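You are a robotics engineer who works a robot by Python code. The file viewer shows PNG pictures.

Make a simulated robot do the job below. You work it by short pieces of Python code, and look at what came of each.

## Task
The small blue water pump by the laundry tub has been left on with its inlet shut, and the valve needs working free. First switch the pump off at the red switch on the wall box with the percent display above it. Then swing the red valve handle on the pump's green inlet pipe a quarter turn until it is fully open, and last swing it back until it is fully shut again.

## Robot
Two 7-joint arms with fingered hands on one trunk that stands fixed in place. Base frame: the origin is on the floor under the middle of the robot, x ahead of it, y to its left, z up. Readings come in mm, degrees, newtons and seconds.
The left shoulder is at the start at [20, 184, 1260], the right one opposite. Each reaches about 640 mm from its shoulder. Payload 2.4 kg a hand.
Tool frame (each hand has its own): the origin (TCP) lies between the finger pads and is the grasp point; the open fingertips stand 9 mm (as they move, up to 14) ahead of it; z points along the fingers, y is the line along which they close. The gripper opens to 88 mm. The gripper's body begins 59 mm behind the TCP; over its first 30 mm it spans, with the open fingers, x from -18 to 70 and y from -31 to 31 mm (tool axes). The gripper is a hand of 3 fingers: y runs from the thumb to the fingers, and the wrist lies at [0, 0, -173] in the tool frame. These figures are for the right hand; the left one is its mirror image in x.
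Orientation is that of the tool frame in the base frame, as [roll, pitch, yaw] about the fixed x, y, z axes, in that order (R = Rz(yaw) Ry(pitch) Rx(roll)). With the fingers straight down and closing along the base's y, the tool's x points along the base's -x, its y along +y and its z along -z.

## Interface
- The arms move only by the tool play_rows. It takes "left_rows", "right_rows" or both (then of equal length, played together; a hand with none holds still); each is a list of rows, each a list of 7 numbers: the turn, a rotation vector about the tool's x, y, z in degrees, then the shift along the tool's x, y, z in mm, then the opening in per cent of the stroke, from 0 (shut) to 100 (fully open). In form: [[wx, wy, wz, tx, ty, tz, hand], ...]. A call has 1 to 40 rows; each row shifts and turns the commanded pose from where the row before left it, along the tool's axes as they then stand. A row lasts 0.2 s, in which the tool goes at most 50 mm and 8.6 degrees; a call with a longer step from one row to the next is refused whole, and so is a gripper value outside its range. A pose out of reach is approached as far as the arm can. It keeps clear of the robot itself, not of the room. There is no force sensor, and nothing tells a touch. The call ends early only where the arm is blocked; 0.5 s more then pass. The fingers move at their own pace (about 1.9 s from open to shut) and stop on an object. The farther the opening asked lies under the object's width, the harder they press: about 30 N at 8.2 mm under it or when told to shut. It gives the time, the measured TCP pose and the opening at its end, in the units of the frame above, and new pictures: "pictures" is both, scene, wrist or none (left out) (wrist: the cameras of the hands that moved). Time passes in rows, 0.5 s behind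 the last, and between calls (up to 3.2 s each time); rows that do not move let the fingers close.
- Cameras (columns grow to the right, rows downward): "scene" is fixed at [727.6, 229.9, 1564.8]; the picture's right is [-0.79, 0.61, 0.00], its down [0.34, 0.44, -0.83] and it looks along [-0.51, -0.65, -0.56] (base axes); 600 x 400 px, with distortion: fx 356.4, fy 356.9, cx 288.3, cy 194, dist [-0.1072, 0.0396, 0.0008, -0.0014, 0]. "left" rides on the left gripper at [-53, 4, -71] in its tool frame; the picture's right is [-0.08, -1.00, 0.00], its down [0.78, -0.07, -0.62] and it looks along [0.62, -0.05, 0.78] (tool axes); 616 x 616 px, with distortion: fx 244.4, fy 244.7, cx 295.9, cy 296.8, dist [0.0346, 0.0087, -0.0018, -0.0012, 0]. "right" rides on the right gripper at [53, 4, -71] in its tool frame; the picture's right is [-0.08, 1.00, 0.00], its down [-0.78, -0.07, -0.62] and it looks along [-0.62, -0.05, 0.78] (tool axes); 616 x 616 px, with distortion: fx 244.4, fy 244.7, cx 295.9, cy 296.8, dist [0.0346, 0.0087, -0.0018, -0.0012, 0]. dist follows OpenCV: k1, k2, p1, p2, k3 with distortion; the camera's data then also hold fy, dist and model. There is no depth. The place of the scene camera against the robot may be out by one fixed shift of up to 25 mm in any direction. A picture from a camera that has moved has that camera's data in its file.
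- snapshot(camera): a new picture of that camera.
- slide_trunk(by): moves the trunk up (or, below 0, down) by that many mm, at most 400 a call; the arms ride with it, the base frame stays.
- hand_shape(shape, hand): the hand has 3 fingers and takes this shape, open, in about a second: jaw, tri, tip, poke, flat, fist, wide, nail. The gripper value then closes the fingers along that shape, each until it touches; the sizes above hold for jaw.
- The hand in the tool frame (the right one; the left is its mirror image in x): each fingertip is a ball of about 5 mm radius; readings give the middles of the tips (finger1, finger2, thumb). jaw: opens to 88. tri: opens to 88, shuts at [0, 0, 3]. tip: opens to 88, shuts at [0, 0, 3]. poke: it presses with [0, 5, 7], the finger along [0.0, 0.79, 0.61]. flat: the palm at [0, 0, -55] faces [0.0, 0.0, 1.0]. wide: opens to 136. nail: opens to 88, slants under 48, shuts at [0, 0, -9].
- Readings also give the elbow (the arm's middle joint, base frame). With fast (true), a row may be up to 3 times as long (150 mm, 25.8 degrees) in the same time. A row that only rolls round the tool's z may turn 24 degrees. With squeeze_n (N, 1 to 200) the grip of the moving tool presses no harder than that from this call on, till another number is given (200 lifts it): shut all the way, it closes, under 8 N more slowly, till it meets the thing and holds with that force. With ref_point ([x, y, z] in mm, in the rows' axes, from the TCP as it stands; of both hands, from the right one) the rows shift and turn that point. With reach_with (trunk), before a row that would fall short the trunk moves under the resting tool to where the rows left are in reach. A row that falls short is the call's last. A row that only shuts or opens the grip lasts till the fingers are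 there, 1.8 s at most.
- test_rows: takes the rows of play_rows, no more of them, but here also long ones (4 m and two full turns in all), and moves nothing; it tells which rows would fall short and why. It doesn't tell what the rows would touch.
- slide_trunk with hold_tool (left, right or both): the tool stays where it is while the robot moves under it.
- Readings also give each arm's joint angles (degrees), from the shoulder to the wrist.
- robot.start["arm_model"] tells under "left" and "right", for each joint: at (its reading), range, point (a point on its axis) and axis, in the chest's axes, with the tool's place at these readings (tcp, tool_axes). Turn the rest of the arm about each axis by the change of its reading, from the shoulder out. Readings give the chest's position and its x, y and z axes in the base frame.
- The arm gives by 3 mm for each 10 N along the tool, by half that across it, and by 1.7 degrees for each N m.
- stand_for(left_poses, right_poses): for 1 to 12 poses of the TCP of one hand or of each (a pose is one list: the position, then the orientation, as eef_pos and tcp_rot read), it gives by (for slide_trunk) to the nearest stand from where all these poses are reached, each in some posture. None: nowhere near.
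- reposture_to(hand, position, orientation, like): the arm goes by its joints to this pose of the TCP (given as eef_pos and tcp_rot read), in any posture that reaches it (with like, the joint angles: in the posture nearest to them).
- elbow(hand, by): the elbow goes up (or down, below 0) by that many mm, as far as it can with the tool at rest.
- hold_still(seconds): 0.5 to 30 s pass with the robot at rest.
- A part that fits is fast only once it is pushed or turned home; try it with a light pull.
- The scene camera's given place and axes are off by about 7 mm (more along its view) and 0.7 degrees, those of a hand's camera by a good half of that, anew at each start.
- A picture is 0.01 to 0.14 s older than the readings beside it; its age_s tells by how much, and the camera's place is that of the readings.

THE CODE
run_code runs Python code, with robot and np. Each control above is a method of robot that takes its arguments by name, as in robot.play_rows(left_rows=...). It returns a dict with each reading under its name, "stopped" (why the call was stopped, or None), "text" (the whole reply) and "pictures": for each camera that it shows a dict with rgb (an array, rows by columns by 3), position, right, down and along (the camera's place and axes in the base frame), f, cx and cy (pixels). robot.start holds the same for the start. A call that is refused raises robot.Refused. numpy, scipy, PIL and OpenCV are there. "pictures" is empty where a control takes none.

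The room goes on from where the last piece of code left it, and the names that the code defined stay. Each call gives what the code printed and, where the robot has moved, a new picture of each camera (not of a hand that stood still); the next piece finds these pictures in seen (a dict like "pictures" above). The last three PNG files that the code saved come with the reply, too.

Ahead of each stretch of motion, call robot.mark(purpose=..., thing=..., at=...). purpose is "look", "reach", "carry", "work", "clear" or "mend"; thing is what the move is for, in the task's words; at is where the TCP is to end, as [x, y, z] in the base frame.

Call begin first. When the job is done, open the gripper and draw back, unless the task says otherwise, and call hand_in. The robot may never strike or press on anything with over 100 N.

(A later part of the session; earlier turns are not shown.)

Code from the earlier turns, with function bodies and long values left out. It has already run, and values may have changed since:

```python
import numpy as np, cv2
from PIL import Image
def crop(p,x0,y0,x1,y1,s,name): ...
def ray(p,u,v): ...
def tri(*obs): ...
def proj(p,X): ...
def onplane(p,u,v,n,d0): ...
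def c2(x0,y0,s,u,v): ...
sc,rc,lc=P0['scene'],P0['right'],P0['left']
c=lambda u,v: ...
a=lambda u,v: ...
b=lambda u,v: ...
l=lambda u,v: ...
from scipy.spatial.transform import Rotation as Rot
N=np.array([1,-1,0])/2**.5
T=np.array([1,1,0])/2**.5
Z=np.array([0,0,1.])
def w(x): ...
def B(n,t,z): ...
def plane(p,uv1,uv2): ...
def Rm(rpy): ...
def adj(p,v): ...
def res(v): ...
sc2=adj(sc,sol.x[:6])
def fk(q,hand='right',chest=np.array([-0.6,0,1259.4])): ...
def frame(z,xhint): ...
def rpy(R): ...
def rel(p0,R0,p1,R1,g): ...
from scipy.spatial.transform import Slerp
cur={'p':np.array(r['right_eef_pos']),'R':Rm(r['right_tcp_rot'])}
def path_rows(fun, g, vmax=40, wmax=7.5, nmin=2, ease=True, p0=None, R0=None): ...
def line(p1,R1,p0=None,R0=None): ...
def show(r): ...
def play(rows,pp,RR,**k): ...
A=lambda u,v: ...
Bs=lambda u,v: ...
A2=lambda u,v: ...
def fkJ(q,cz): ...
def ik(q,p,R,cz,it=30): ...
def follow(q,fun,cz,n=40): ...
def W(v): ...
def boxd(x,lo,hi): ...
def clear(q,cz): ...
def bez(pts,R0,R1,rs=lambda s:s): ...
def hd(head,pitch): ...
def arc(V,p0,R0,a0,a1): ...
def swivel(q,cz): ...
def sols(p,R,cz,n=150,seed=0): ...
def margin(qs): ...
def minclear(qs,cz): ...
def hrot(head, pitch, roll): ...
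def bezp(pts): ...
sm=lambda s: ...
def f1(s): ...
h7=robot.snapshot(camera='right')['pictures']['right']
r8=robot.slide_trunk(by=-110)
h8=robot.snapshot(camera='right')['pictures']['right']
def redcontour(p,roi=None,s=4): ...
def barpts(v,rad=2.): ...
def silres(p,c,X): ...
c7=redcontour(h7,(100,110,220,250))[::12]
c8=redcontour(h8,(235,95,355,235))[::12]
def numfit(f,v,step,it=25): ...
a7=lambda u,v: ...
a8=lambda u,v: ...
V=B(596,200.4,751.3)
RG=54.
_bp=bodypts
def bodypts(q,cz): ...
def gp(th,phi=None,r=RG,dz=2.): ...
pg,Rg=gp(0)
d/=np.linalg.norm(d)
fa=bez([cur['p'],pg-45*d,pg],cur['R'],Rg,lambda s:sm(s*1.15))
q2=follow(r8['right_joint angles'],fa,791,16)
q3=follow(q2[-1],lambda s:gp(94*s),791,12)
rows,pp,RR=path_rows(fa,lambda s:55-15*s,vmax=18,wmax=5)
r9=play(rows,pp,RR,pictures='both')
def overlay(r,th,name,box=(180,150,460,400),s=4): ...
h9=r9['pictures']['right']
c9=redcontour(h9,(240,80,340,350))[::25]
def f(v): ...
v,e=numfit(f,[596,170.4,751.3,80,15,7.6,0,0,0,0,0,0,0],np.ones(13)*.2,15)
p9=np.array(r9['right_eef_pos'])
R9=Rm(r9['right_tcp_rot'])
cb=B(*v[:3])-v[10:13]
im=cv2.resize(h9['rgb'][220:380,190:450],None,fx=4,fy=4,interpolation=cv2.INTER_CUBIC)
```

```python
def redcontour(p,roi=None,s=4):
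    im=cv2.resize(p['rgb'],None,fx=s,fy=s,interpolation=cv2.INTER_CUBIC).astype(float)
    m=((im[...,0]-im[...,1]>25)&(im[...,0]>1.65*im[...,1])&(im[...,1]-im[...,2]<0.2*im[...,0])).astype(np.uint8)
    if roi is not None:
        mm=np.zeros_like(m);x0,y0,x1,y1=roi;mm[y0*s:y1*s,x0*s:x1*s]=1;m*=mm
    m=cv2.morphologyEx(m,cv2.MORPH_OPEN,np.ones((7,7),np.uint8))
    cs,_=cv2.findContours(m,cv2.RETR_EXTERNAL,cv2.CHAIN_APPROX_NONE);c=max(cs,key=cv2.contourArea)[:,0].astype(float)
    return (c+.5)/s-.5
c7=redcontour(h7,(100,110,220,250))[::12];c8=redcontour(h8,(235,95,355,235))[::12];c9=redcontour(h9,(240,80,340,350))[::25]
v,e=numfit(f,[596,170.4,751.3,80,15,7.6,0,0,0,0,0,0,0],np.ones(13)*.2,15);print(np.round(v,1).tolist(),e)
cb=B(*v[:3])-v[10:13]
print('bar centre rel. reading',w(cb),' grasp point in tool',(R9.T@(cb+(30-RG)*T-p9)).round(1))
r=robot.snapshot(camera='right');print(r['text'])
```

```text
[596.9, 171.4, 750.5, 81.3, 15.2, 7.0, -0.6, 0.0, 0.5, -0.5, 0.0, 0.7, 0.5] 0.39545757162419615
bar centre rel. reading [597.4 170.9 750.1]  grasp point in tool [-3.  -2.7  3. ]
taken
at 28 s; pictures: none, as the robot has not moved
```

```python
V=B(599.3,199.2,750.4)
_gp=gp
pg,Rg=gp(0,dz=1.5)
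rows=[[float(x) for x in rel(cur['p'],cur['R'],pg,Rg,28)],[0,0,0,0,0,0,0]]
print(np.round(rows,1))
r10=play(rows,pg,Rg,pictures='both')
crop(r10['pictures']['right'],180,80,460,400,4,'a.png')
```

```text
[[ 0.   0.   0.  -2.4 -2.3  1.9 28. ]
 [ 0.   0.   0.   0.   0.   0.   0. ]]
t 29.9 stopped None | tcp [602.9 145.  750.5] cmd [598.2 144.4 749.8] gap 8.8 
 joints [113.8, 19.3, -3.6, 80.9, -11.3, 81.7, -14.2] elbow [354.3 -19.3 859. ] chest z 790.3 
 tips [[8.3, 10.5, 3.2], [-7.9, 4.1, 2.0], [-0.4, -5.2, -0.5]] roterr [-0.1 -0.2  0.2]
at 30 s; pictures: scene, right, a.png
```

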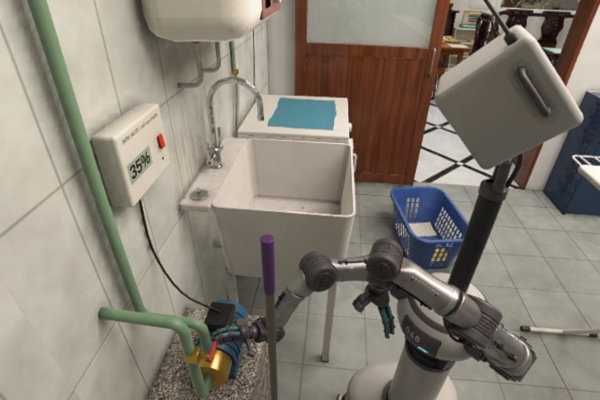

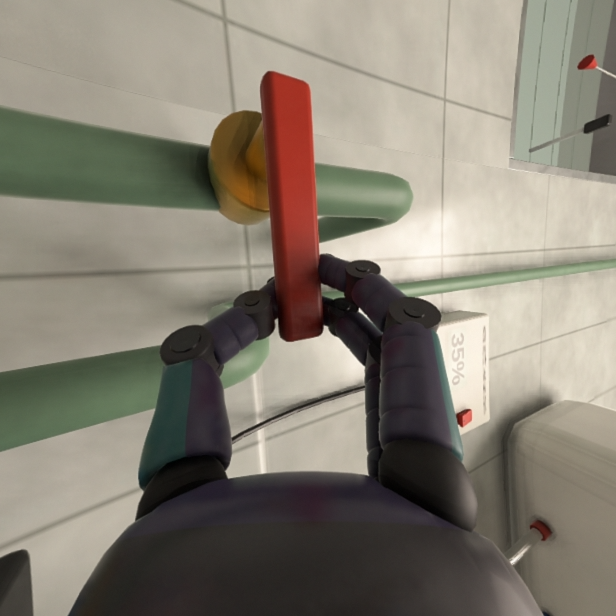

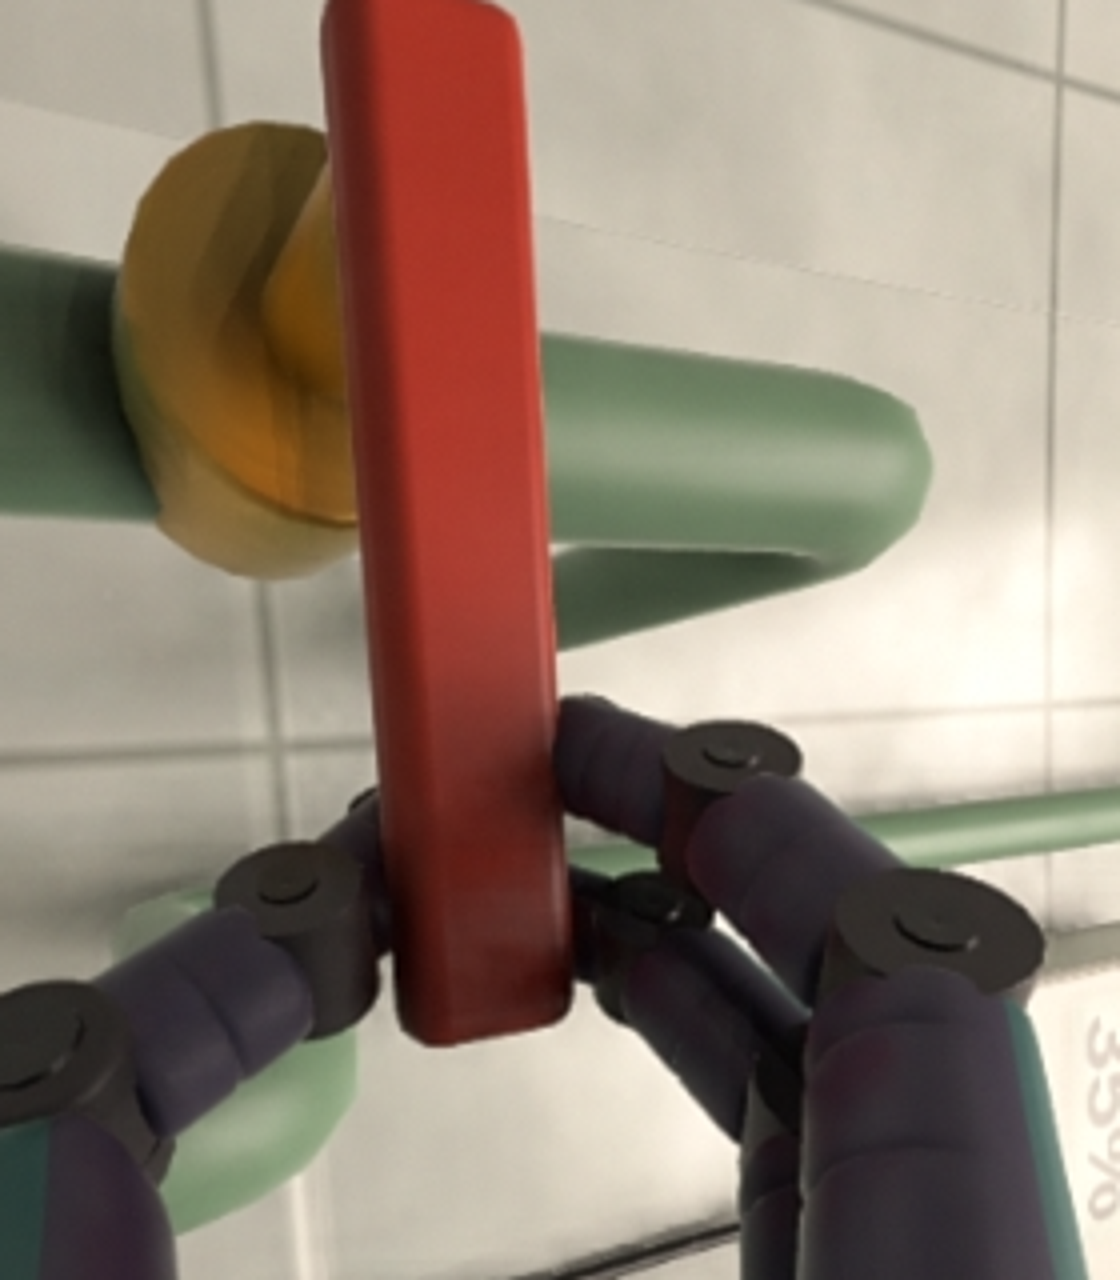

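```python
def swing(a0,a1,wmax=3.0,g=0,**k):
    rows,pp,RR=path_rows(lambda s:gp(a0+(a1-a0)*s,dz=1.5),g,vmax=8,wmax=wmax);print('rows',len(rows))
    return play(rows,pp,RR,pictures='both')
VT=B(597.2,201,750.5)
def barth(th,d=np.zeros(3)):
    return (barpts([597.2,171,750.5,81.2,15.2,7.,0,0])-VT)@Rot.from_rotvec(-N*np.radians(th)).as_matrix().T+VT+d
def angle(r,th0):
    p=r['pictures']['right'];uv=proj(p,barth(th0));lo=np.maximum(uv.min(0)-60,0).astype(int);hi=np.minimum(uv.max(0)+60,615).astype(int)
    c=redcontour(p,(lo[0],lo[1],hi[0],hi[1]))[::20]
    v,e=numfit(lambda v:np.r_[np.clip(silres(p,c,barth(v[0],v[1:])),-30,30),v[1:]/1.],[th0,0,0,0],np.ones(4)*.2,15)
    im=cv2.resize(p['rgb'],None,fx=2,fy=2,interpolation=cv2.INTER_CUBIC)
    cv2.polylines(im,[cv2.convexHull(((proj(p,barth(v[0],v[1:]))+.5)*2).astype(np.int32))],True,(0,255,255),1)
    Image.fromarray(im[:900,200:1100]).save('a.png')
    Rt=Rm(r['right_tcp_rot']);h=-T*np.cos(np.radians(v[0]))+Z*np.sin(np.radians(v[0]))
    print('handle angle',round(v[0],1),'shift',w(v[1:]),'rms',round(e,2),'r54 point in tool',(Rt.T@(VT+v[1:]+54*h-np.array(r['right_eef_pos']))).round(1))
    return v
angle(r10,0)
robot.mark(purpose="work",thing="red valve handle, swing open",at=[float(x) for x in gp(90,dz=1.5)[0].round()])
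r11=swing(0,12);angle(r11,10)
```

```text
handle angle -0.7 shift [-0.3 -0.8  0.8] rms 1.13 r54 point in tool [ 3.8  2.9 -3.7]
rows 6
t 31.5 stopped None | tcp [604.1 147.1 761.3] cmd [598.2 145.5 761.1] gap 8.5 
 joints [117.9, 17.0, -10.0, 83.1, -14.4, 77.6, -19.0] elbow [348.6 -18.4 873.6] chest z 790.2 
 tips [[7.6, 7.7, 2.9], [-8.2, 0.1, 0.5], [0.3, -4.7, -0.5]] roterr [-0.6 -0.2  0.3]
handle angle 6.9 shift [ 0.1 -0.8  0.4] rms 1.08 r54 point in tool [ 4.4  0.3 -6.5]
at 31 s; pictures: scene, right, a.png
```

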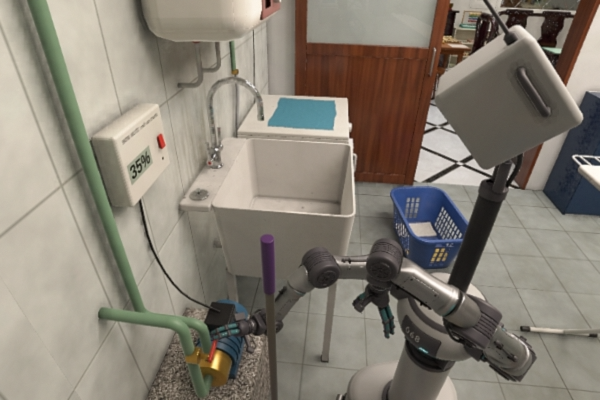

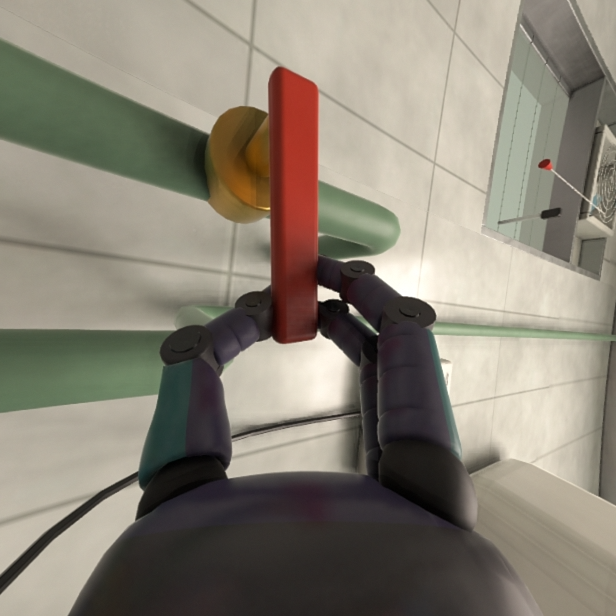

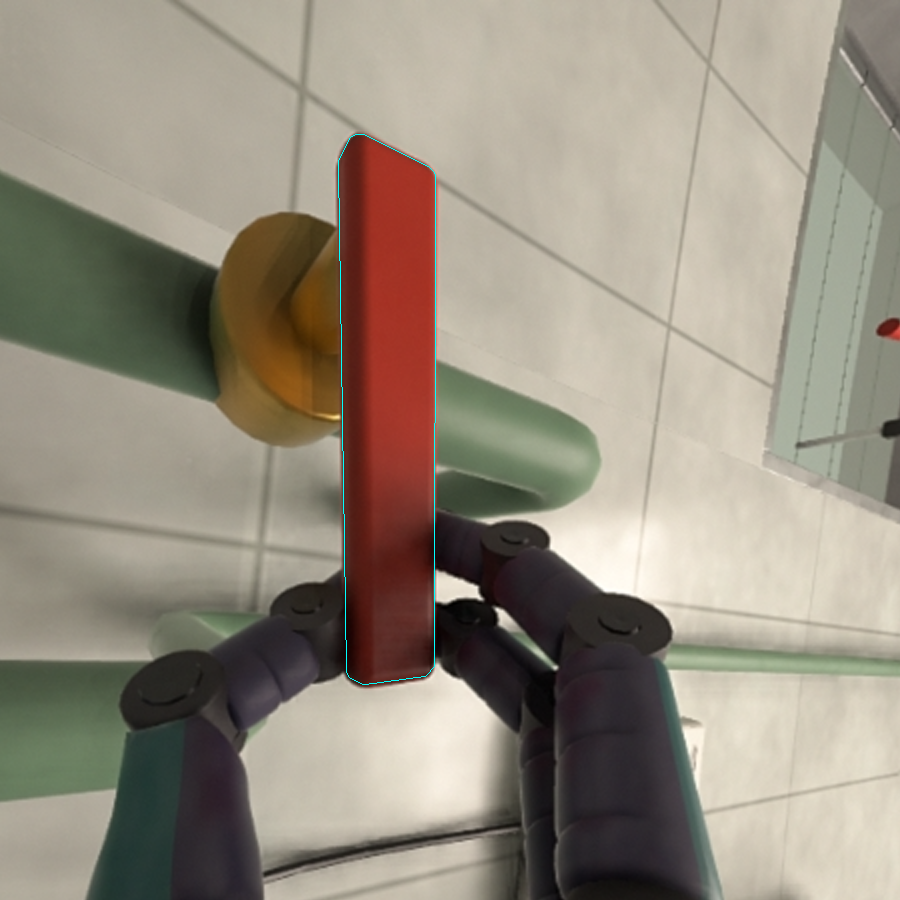

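```python
r12=swing(12,55,wmax=4);angle(r12,46);print(clear(r12['right_joint angles'],r12['chest position'][2]))
```

```text
rows 14
t 34.8 stopped None | tcp [603.8 168.4 794.3] cmd [598.4 167.  794.7] gap 7.4 
 joints [128.5, 5.8, -28.8, 81.8, -36.8, 55.6, -22.8] elbow [311.2  -1.1 920.4] chest z 790.2 
 tips [[8.8, 4.7, 1.2], [-8.3, -6.0, -2.8], [-0.3, -1.5, -2.1]] roterr [-0.3 -0.2  0.4]
handle angle 42.7 shift [-0.1  0.1 -0.2] rms 0.79 r54 point in tool [ 7.5 -2.1 -9.3]
({'mop': (62, 'cam'), 'tub': (152, 'upper'), 'pump': (103, 'cam'), 'pipe': (69, 'hand'), 'left': (58, 'fore')}, array([311.,  -1., 920.]), array([497.,  31., 802.]))
at 35 s; pictures: scene, right, a.png
```

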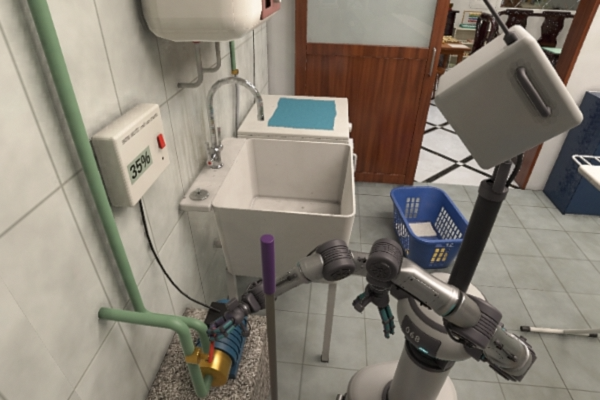

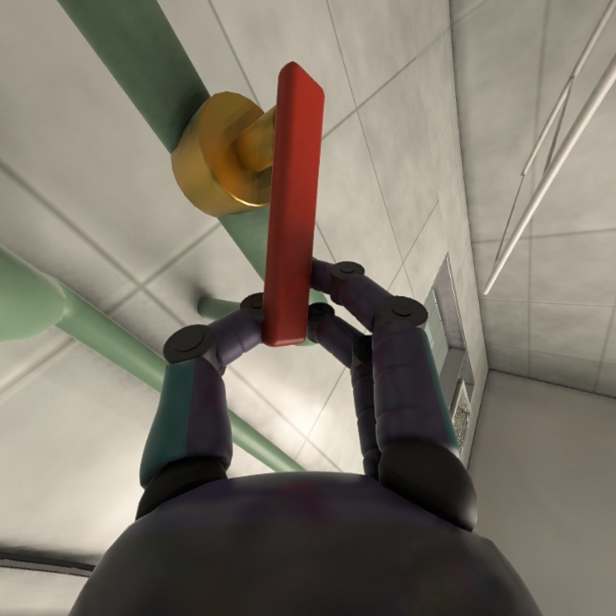

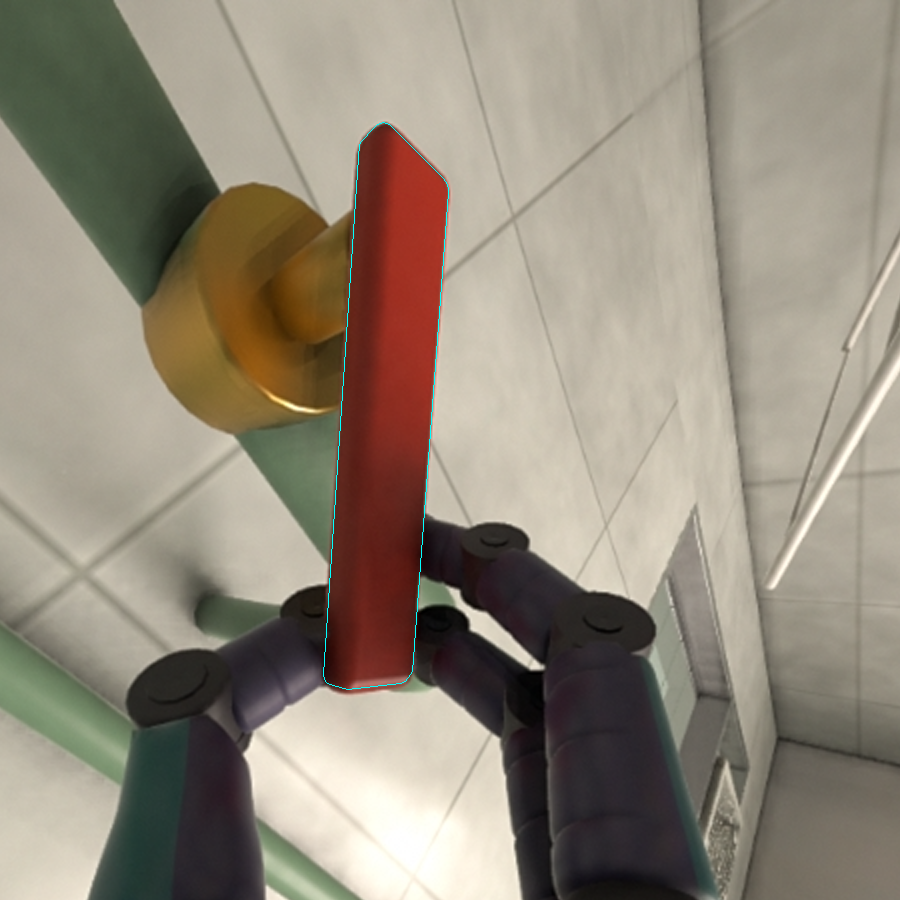

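```python
def gp2(thp,tho,r=54.,phi=None):
    # place on the arc at thp, hand turned as for tho
    _,R=gp(tho,phi);a=np.radians(thp);return V+r*(-T*np.cos(a)+Z*np.sin(a))-1.5*R[:,2],R
for thp,tho in((104,92),(110,92),(116,92)):
    fo=lambda s:gp2(55+(thp-55)*s,55+(tho-55)*s,54+1.5*s)
    qs=follow(r12['right_joint angles'],fo,790,12);print(thp,qs[-1].round(),margin(qs),clear(qs[-1],790))
fo=lambda s:gp2(55+(104-55)*s,55+(92-55)*s,54+1.5*s)
rows,pp,RR=path_rows(fo,0,vmax=5,wmax=4);print(len(rows),robot.test_rows(right_rows=rows)['text'])
```

```text
104 [123.  -1. -42.  55. -85.  45.  14.] 21.68548211577854 ({'mop': (43, 'fore'), 'tub': (152, 'upper'), 'pump': (141, 'cam'), 'pipe': (36, 'hand'), 'left': (32, 'fore')}, array([302.,  24., 906.]), array([515.,  85., 888.]))
110 [123.  -1. -42.  53. -85.  45.  15.] 21.577459681273876 ({'mop': (39, 'fore'), 'tub': (152, 'upper'), 'pump': (139, 'cam'), 'pipe': (33, 'hand'), 'left': (31, 'upper')}, array([303.,  26., 903.]), array([515.,  91., 886.]))
116 [122.  -2. -42.  52. -86.  44.  16.] 21.490023606277067 ({'mop': (34, 'fore'), 'tub': (152, 'upper'), 'pump': (137, 'cam'), 'pipe': (31, 'hand'), 'left': (31, 'fore')}, array([304.,  27., 899.]), array([515.,  96., 884.]))
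12 every row is in reach
right fingertips at the last pose, as now bent (base frame): [[569.0, -268.0, 797.0], [575.0, -278.0, 814.0], [571.0, -275.0, 806.0]]
at 35 s; pictures: scene
```

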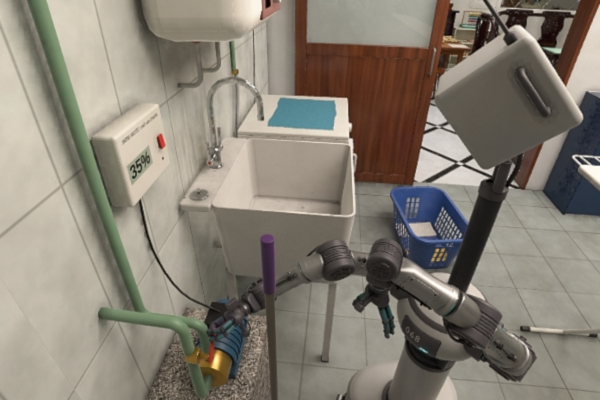

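```python
r13=play(rows,pp,RR,pictures='both');angle(r13,86);print(clear(r13['right_joint angles'],r13['chest position'][2]))
crop(r13['pictures']['scene'],160,230,340,400,6,'b.png')
```

```text
t 37.8 stopped None | tcp [603.7 208.6 805.3] cmd [598.6 211.5 805. ] gap 0.0 
 joints [122.8, -0.5, -43.0, 53.1, -85.2, 46.3, 14.0] elbow [306.1  24.4 903.6] chest z 790.3 
 tips [[7.8, -10.7, -2.1], [-7.9, -18.0, -6.0], [0.0, 7.8, -3.3]] roterr [-0.4 -0.1 -0.2]
handle angle 76.7 shift [-2.3  1.2 -1.2] rms 0.63 r54 point in tool [ 13.   -2.6 -16.5]
({'mop': (47, 'fore'), 'tub': (152, 'upper'), 'pump': (141, 'cam'), 'pipe': (34, 'hand'), 'left': (35, 'upper')}, array([305.,  22., 904.]), array([518.,  82., 889.]))
at 38 s; pictures: scene, right, a.png, b.png
```

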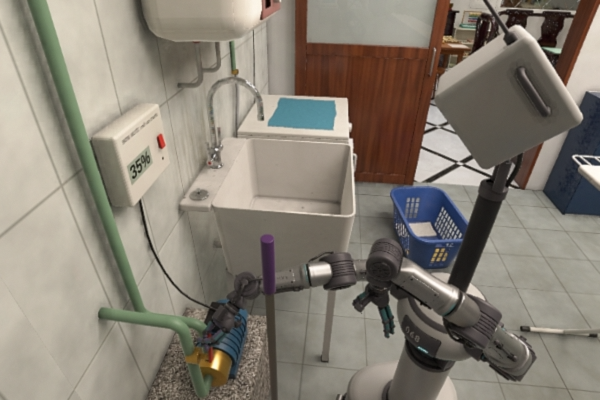

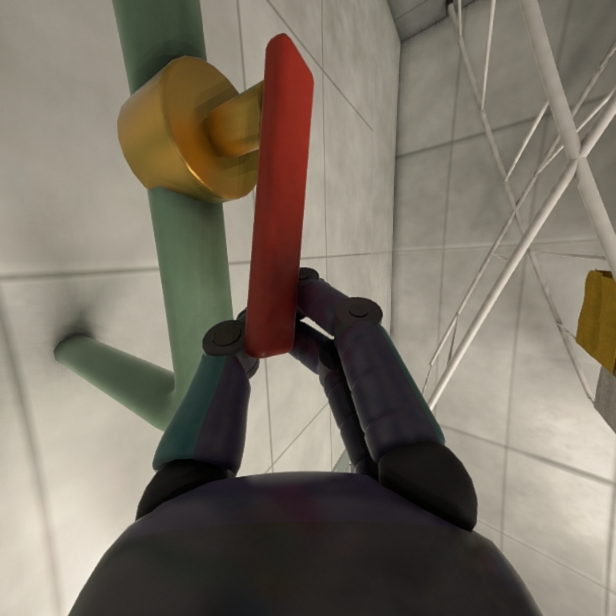

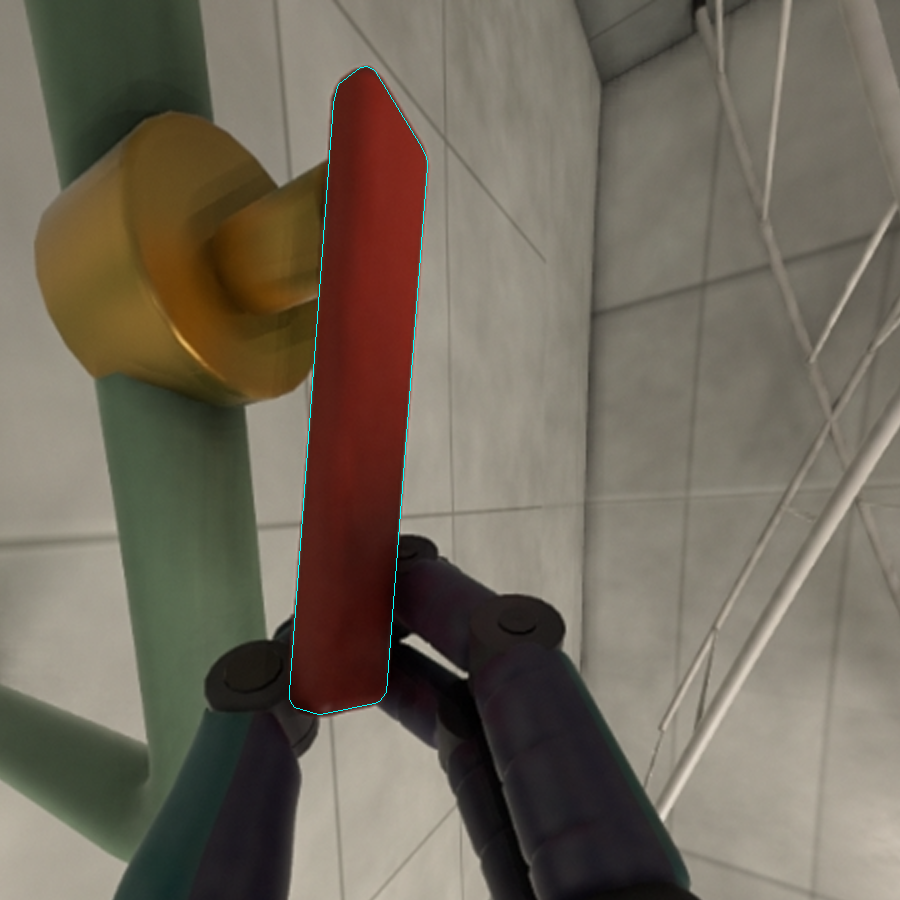

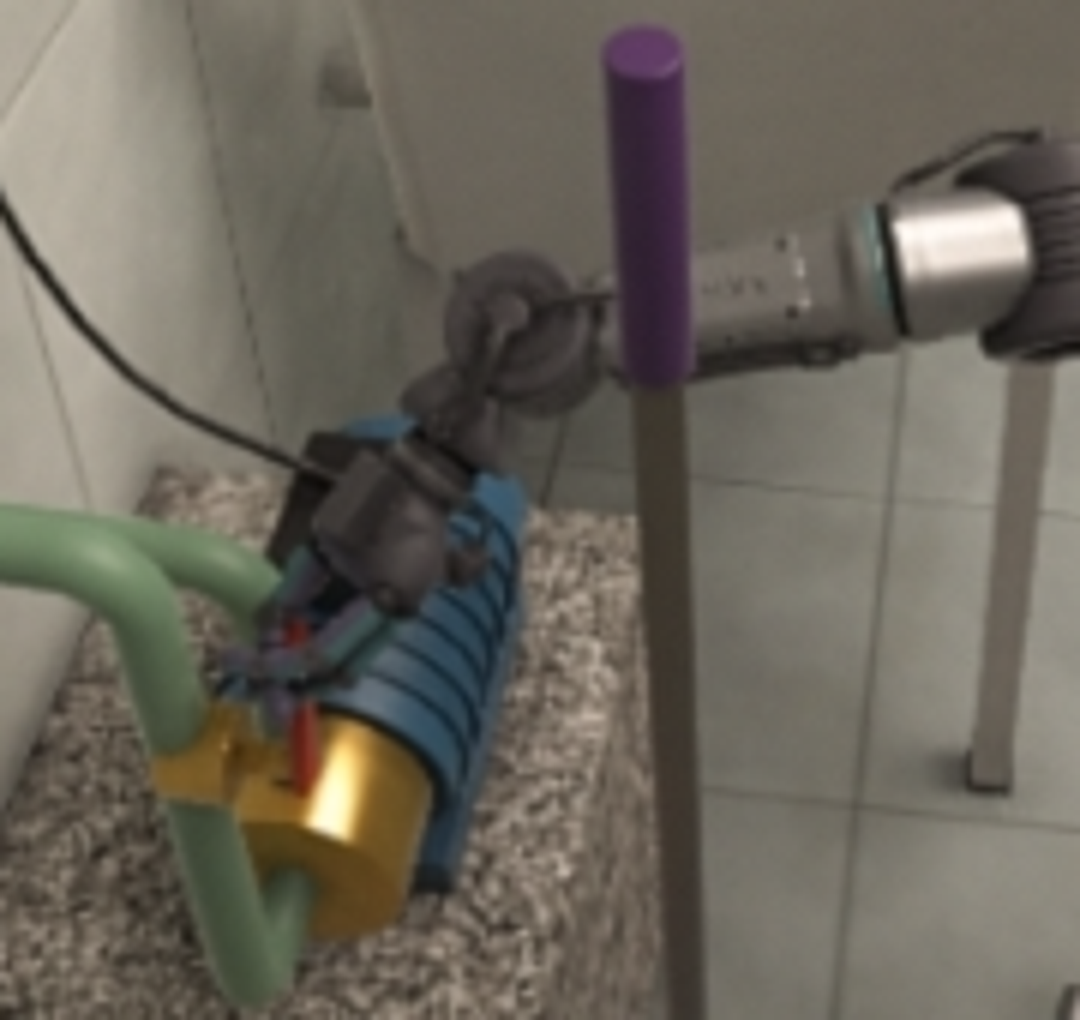

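```python
def ori(th,phi,lam):
    a,f,l=np.radians([th,phi,lam]);h=-T*np.cos(a)+Z*np.sin(a);s=T*np.sin(a)+Z*np.cos(a)
    z=np.cos(l)*(N*np.cos(f)+s*np.sin(f))-np.sin(l)*h;y=s*np.cos(f)-N*np.sin(f)
    return np.stack([np.cross(y,z),y,z],1)
ct=np.array([0,-10,-24.])
def about(ct,d,R1):
    c0=cur['p']+cur['R']@ct;sl=Slerp([0,1],Rot.from_matrix([cur['R'],R1]))
    def f(s):
        R=sl(min(1,s)).as_matrix();return c0+(d(s) if callable(d) else d*s)-R@ct,R
    return f
fo=about(ct,lambda s:18*s*T-7*min(1,1.5*s)*Z,ori(90,57,14))
qs=follow(r13['right_joint angles'],fo,790,8);print(qs[-1].round(),margin(qs),clear(qs[-1],790),w(fo(1)[0]))
rows,pp,RR=path_rows(fo,0,vmax=3.5,wmax=2.5);print(len(rows))
assert minclear(qs,790)['mop']>30
r14=play(rows,pp,RR,pictures='both');angle(r14,88)
crop(r14['pictures']['scene'],160,230,340,400,6,'b.png')
```

```text
[123.  -0. -33.  61. -59.  41. -16.] 21.531785859011926 ({'mop': (37, 'fore'), 'tub': (152, 'upper'), 'pump': (117, 'cam'), 'pipe': (32, 'hand'), 'left': (33, 'upper')}, array([304.,  24., 903.]), array([508.,  91., 846.])) [599.6 231.5 803.9]
8
t 39.9 stopped None | tcp [605.3 225.  806.3] cmd [599.6 231.5 803.9] gap 0.0 
 joints [123.2, 0.7, -33.7, 60.2, -61.1, 41.6, -13.3] elbow [305.9  19.9 904. ] chest z 790.3 
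 tips [[7.7, -15.9, -5.8], [-8.2, -17.8, -6.6], [0.3, 8.7, -3.1]] roterr [-0.3  0.7 -0. ]
handle angle 89.5 shift [-0.4 -0.  -1.6] rms 6.92 r54 point in tool [  9.7  -6.1 -23.5]
at 40 s; pictures: scene, right, a.png, b.png
```

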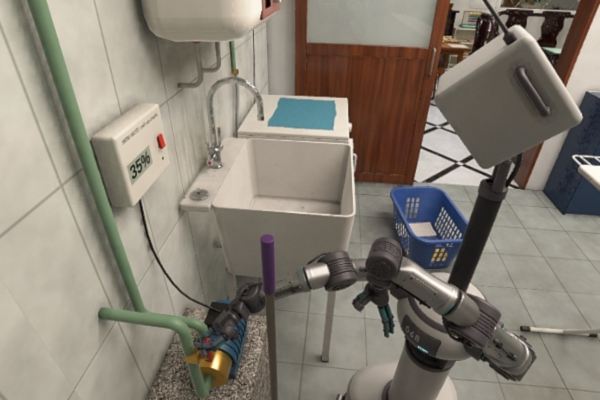

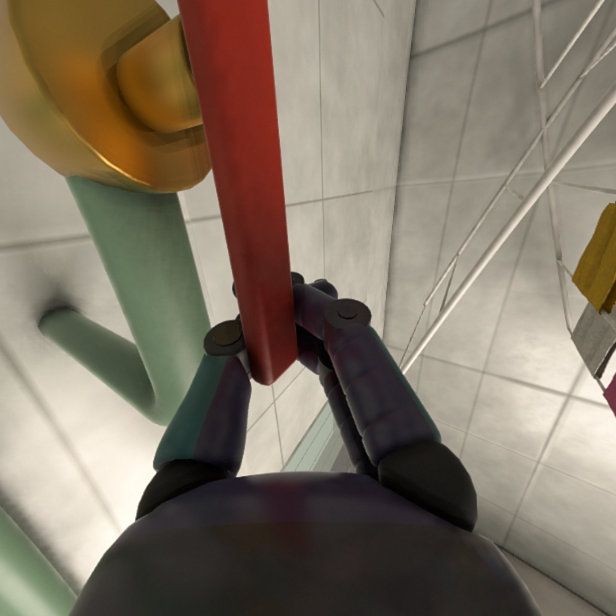

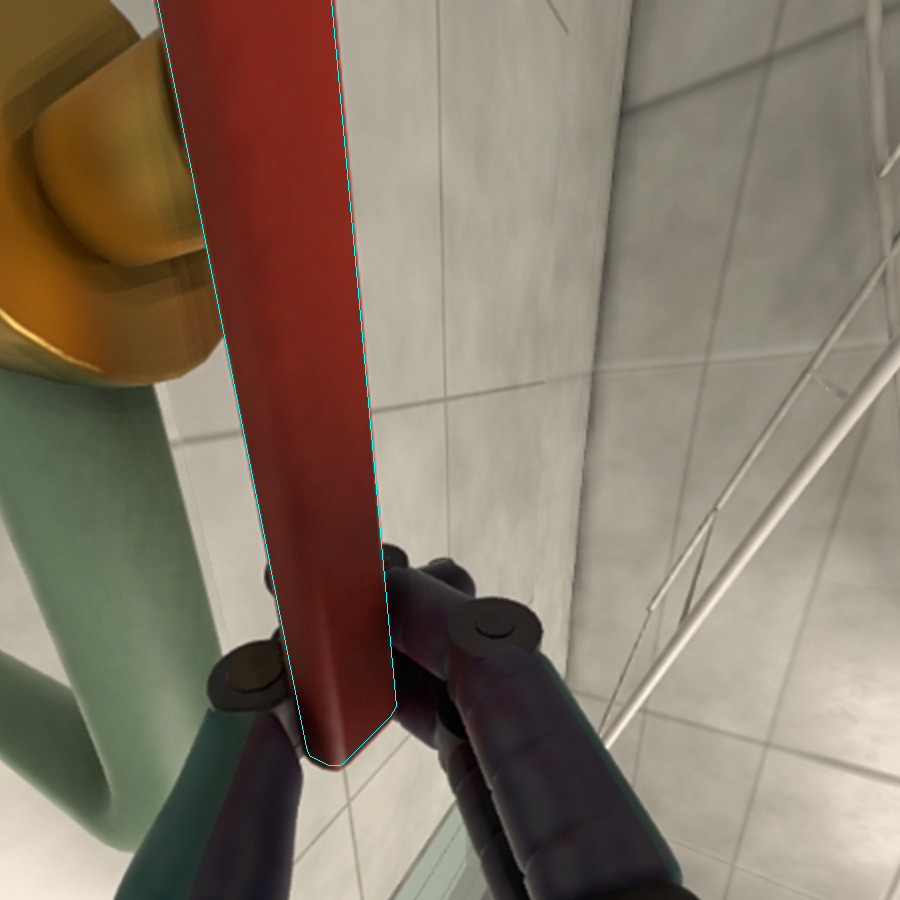

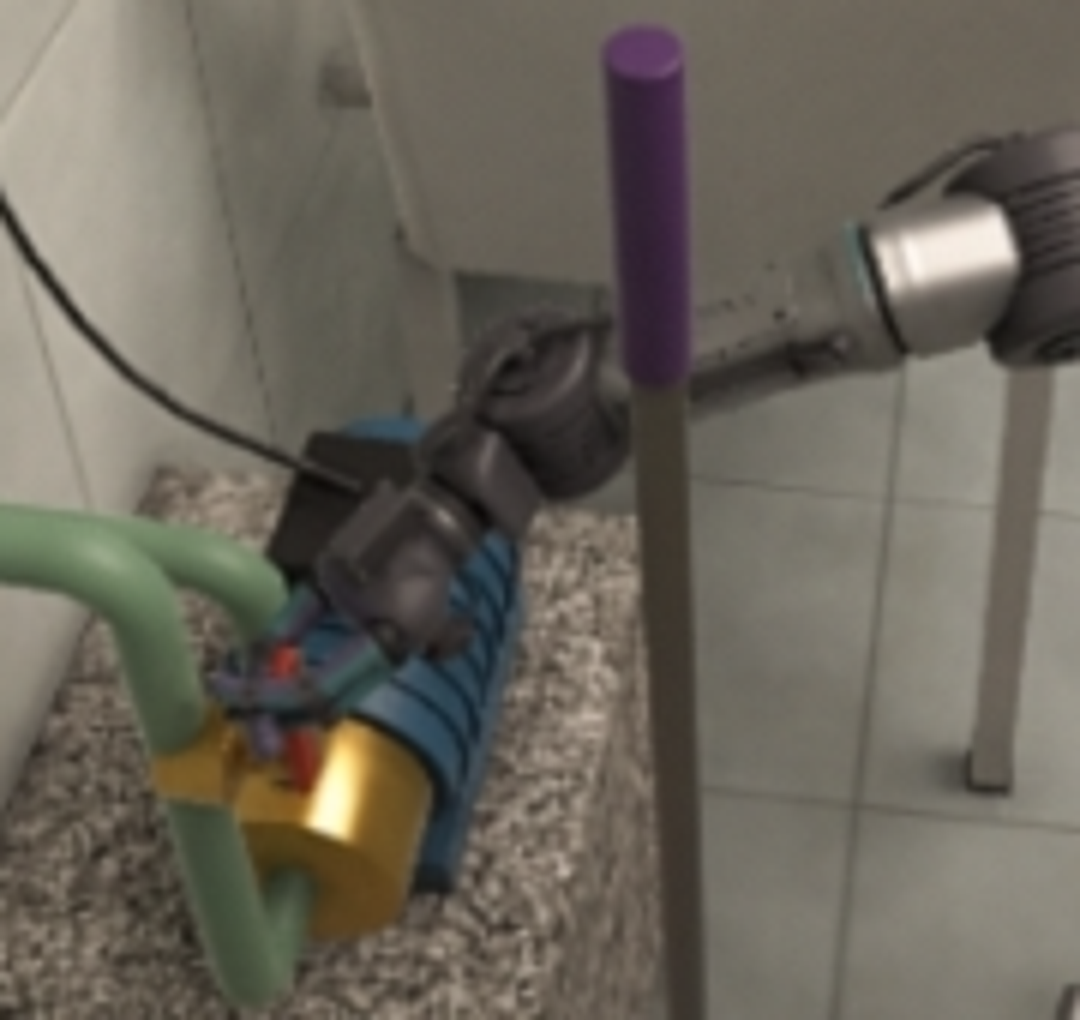

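```python
p=r14['pictures']['right'];c=redcontour(p,(160,0,330,400));c=c[c[:,1]>3][::20]
for th in(84,86,88,90,92):
    v,e=numfit(lambda v:np.r_[np.clip(silres(p,c,barth(th,v)),-30,30),v/1.5],[0,0,0],np.ones(3)*.2,12);print(th,w(v),round(e,2))
# scene camera: tie it to the shut handle, then compare
def sc_over(pic,ths,name):
    x0,y0,x1,y1,s=190,322,235,372,20
    im=cv2.resize(pic['rgb'][y0:y1,x0:x1],None,fx=s,fy=s,interpolation=cv2.INTER_CUBIC)
    for th,col in ths:
        cv2.polylines(im,[cv2.convexHull(((proj(sc2,barth(th))+duv-[x0,y0]+.5)*s).astype(np.int32))],True,col,1)
    Image.fromarray(im).save(name)
c0=redcontour(sc,(205,325,225,365),8)[::10]
def fs(v):
    hull=cv2.convexHull((proj(sc2,barth(0))+v).astype(np.float32));return np.array([cv2.pointPolygonTest(hull,(float(a),float(b)),True) for a,b in c0])
duv,e=numfit(fs,[0,0],np.ones(2)*.1);print(duv,e)
sc_over(sc,[(0,(0,255,255))],'a.png')
sc_over(r14['pictures']['scene'],[(90,(0,255,255)),(82,(255,255,0))],'b.png')
sc_over(r13['pictures']['scene'],[(77,(0,255,255))],'c.png')
```

```text
84 [-1.   1.4 -4.1] 6.25
86 [-0.7  0.9 -3.4] 4.25
88 [-0.5  0.4 -2.7] 2.29
90 [-0.5 -0.3 -1.6] 1.52
92 [-0.3 -0.7 -1. ] 2.87
[ 1.16088554 -0.3482347 ] 0.38168655274486507
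at 40 s; pictures: a.png, b.png, c.png
```

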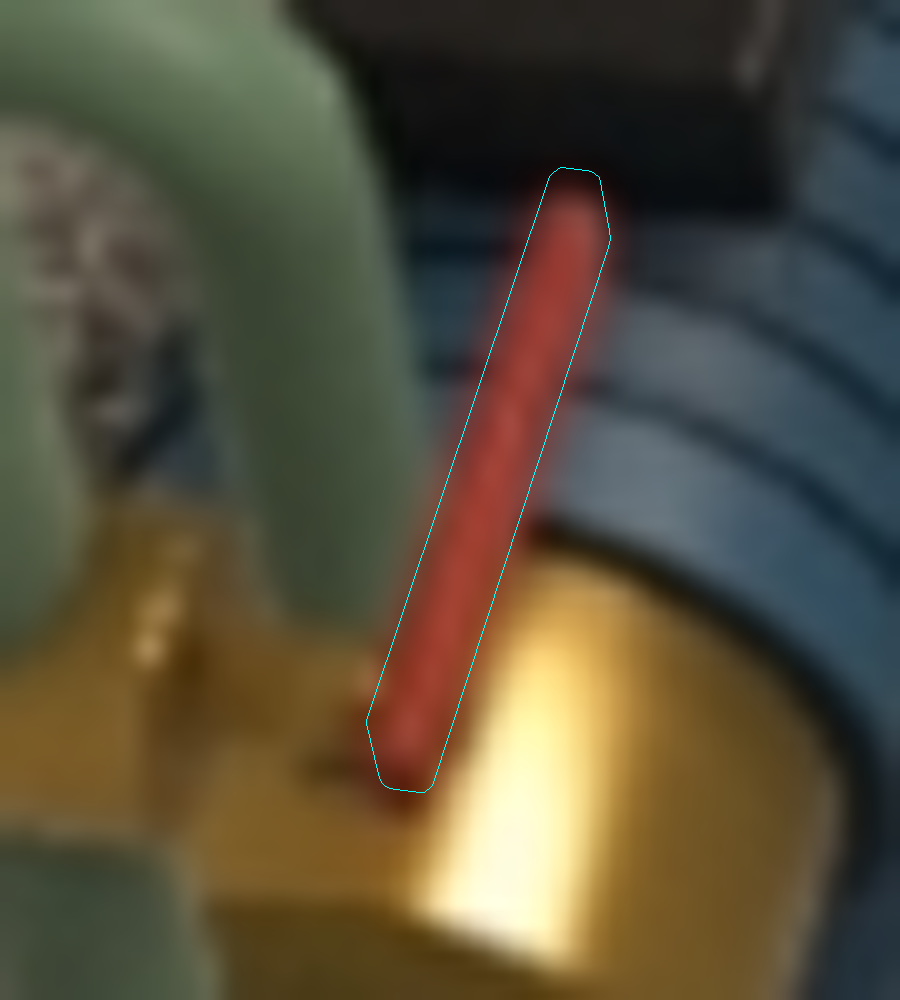

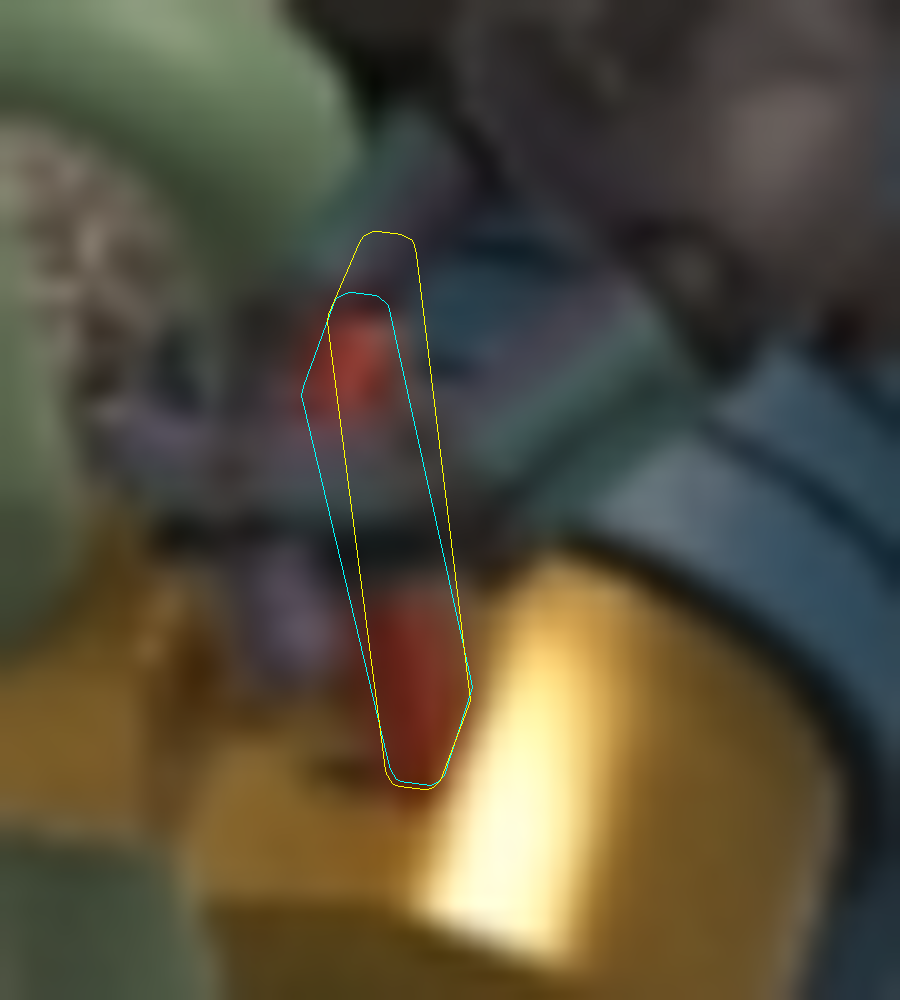

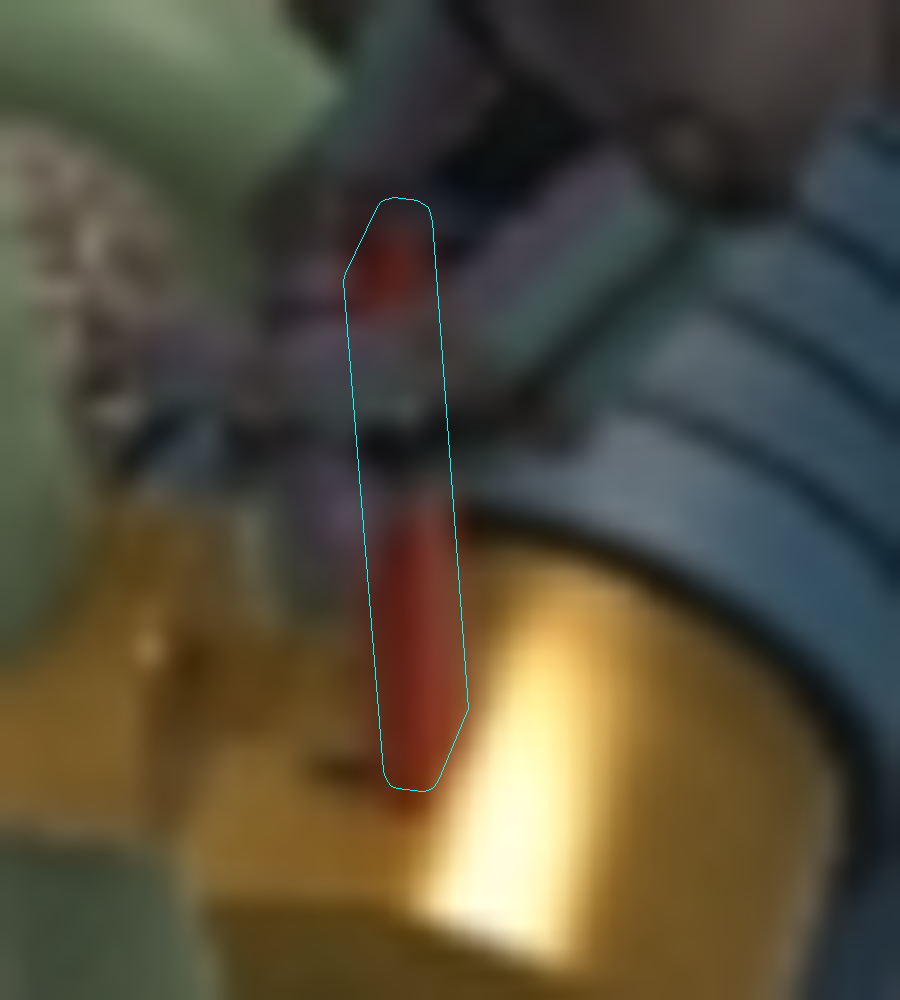

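```python
VC=B(598.7,199.2,750.5)
def hvec(th):a=np.radians(th);return -T*np.cos(a)+Z*np.sin(a)
def pose(th,b):
    u=np.clip(th,0,90)/90;R=ori(max(th,-2),28+29*u,33-19*u);return VC+54*hvec(th)-R@np.array(b),R
b0=cur['R'].T@(VC+54*hvec(90)-cur['p']);b1=np.array([3,-1,-14.]);print(b0.round(1))
fc=lambda s:pose(90-45*s,b0+(b1-b0)*sm(s*1.3))
qs=follow(r14['right_joint angles'],fc,790,12);print(qs[-1].round(),margin(qs),minclear(qs,790))
qs2=follow(qs[-1],lambda s:pose(45-55*s,b1),790,12);print(qs2[-1].round(),margin(qs2),minclear(qs2,790))
print([w(fc(s)[0]).tolist() for s in(0,.2,.4,.6,.8,1)])
assert min(minclear(qs,790).values())>25
rows,pp,RR=path_rows(fc,0,vmax=6.5,wmax=4);print(len(rows))
robot.mark(purpose="work",thing="red valve handle, swing shut",at=[float(x) for x in pose(0,b1)[0].round()])
r15=play(rows,pp,RR,pictures='both');angle(r15,47)
```

```text
[  6.1 -16.8 -26.9]
[125.   9. -21.  81. -21.  62. -31.] 22.767123375384024 {'mop': 37, 'tub': 152, 'pump': 90, 'pipe': 32, 'left': 33}
[110.  20.  -2.  75. -11.  80. -13.] 31.593546504068343 {'mop': 39, 'tub': 147, 'pump': 47, 'pipe': 62, 'left': 65}
[[599.6, 231.5, 803.9], [602.1, 219.5, 806.9], [604.9, 203.3, 806.6], [607.0, 187.9, 803.0], [607.9, 177.6, 798.6], [608.4, 170.2, 793.9]]
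17
t 43.8 stopped None | tcp [613.1 172.7 795.4] cmd [608.4 170.2 793.9] gap 0.0 
 joints [124.5, 9.8, -20.0, 79.2, -21.8, 60.6, -31.7] elbow [328.3  -8.6 901.9] chest z 788.2 
 tips [[7.3, -13.5, -3.3], [-8.2, -17.8, -6.6], [-0.9, 13.1, -4.6]] roterr [-0.8 -0.2  0.3]
handle angle 38.7 shift [0.5 0.9 1.6] rms 2.7 r54 point in tool [  6.5  -1.1 -21.2]
at 44 s; pictures: scene, right, a.png
```

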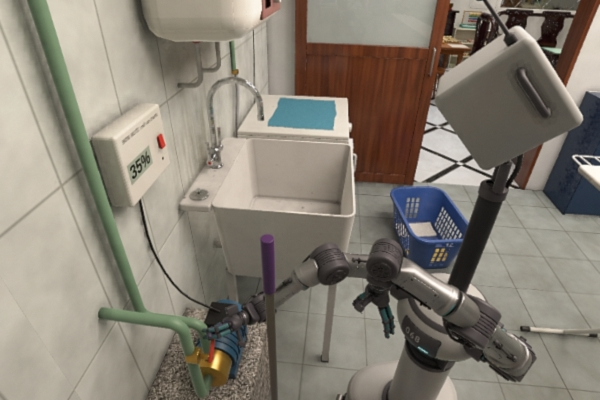

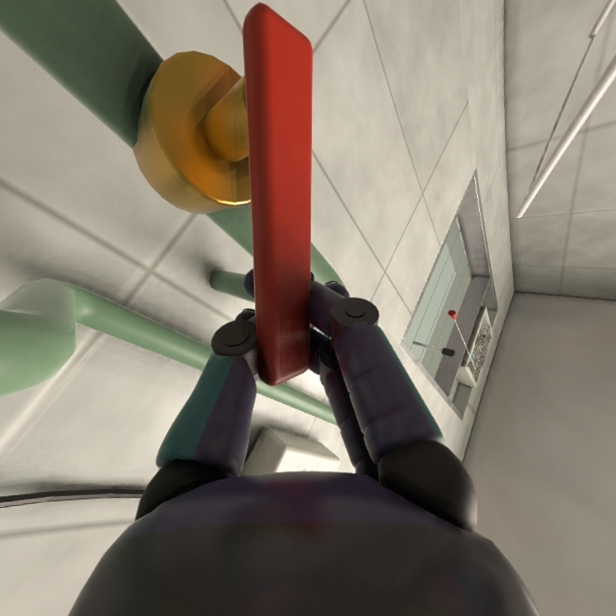

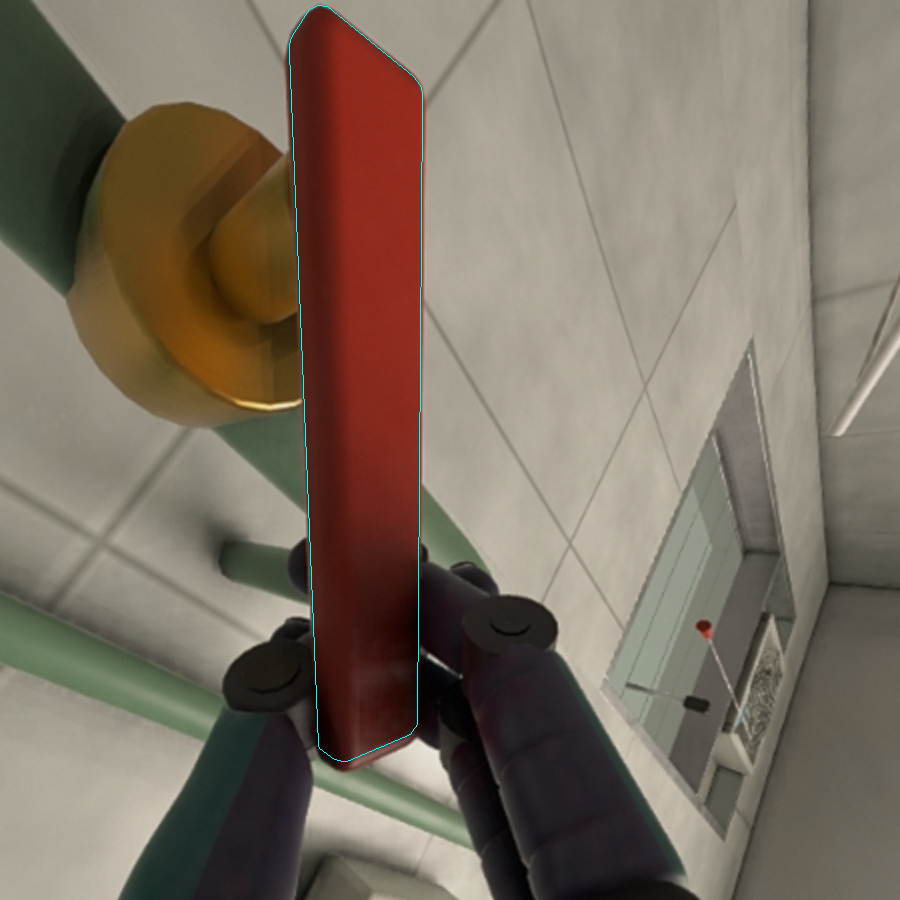

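```python
b2=cur['R'].T@(VC+54*hvec(39)-cur['p']);b3=np.array([4.5,0,-19.]);print(b2.round(1))
def fc(s):
    th=39-42*s;tho=45-45*s;u=tho/90;R=ori(tho,28+29*u,33-19*u)
    return VC+54*hvec(th)-R@(b2+(b3-b2)*sm(s*1.5)),R
qs=follow(r15['right_joint angles'],fc,789,12);print(qs[-1].round(),margin(qs),minclear(qs,789))
print([w(fc(s)[0]).tolist() for s in(0,.2,.4,.6,.8,1)])
assert min(minclear(qs,789).values())>25
rows,pp,RR=path_rows(fc,0,vmax=5,wmax=4);print(len(rows))
robot.mark(purpose="work",thing="red valve handle, swing shut",at=[float(x) for x in pp.round()])
r16=play(rows,pp,RR,pictures='both');angle(r16,0)
sc_over(r16['pictures']['scene'],[(0,(0,255,255))],'b.png')
```

```text
[  4.8  -5.2 -17.4]
[112.  20.  -2.  75. -13.  77. -14.] 32.47458398938257 {'mop': 44, 'tub': 147, 'pump': 53, 'pipe': 62, 'left': 68}
[[608.4, 170.2, 793.9], [610.0, 164.0, 787.9], [612.4, 158.8, 780.1], [614.2, 155.1, 771.8], [614.7, 152.8, 764.1], [614.9, 151.8, 756.3]]
14
t 47.1 stopped None | tcp [617.5 152.5 762.4] cmd [614.9 151.8 756.3] gap 0.0 
 joints [112.8, 20.3, -2.2, 74.1, -13.0, 76.1, -13.7] elbow [357.3 -23.3 851.8] chest z 789.6 
 tips [[8.5, -9.4, -2.1], [-8.2, -17.8, -6.6], [0.5, 16.0, -7.9]] roterr [-0.6  0.2 -0. ]
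handle angle -0.7 shift [-0.1 -1.6 -0. ] rms 1.92 r54 point in tool [  7.1  -1.3 -23.9]
at 47 s; pictures: scene, right, a.png, b.png
```

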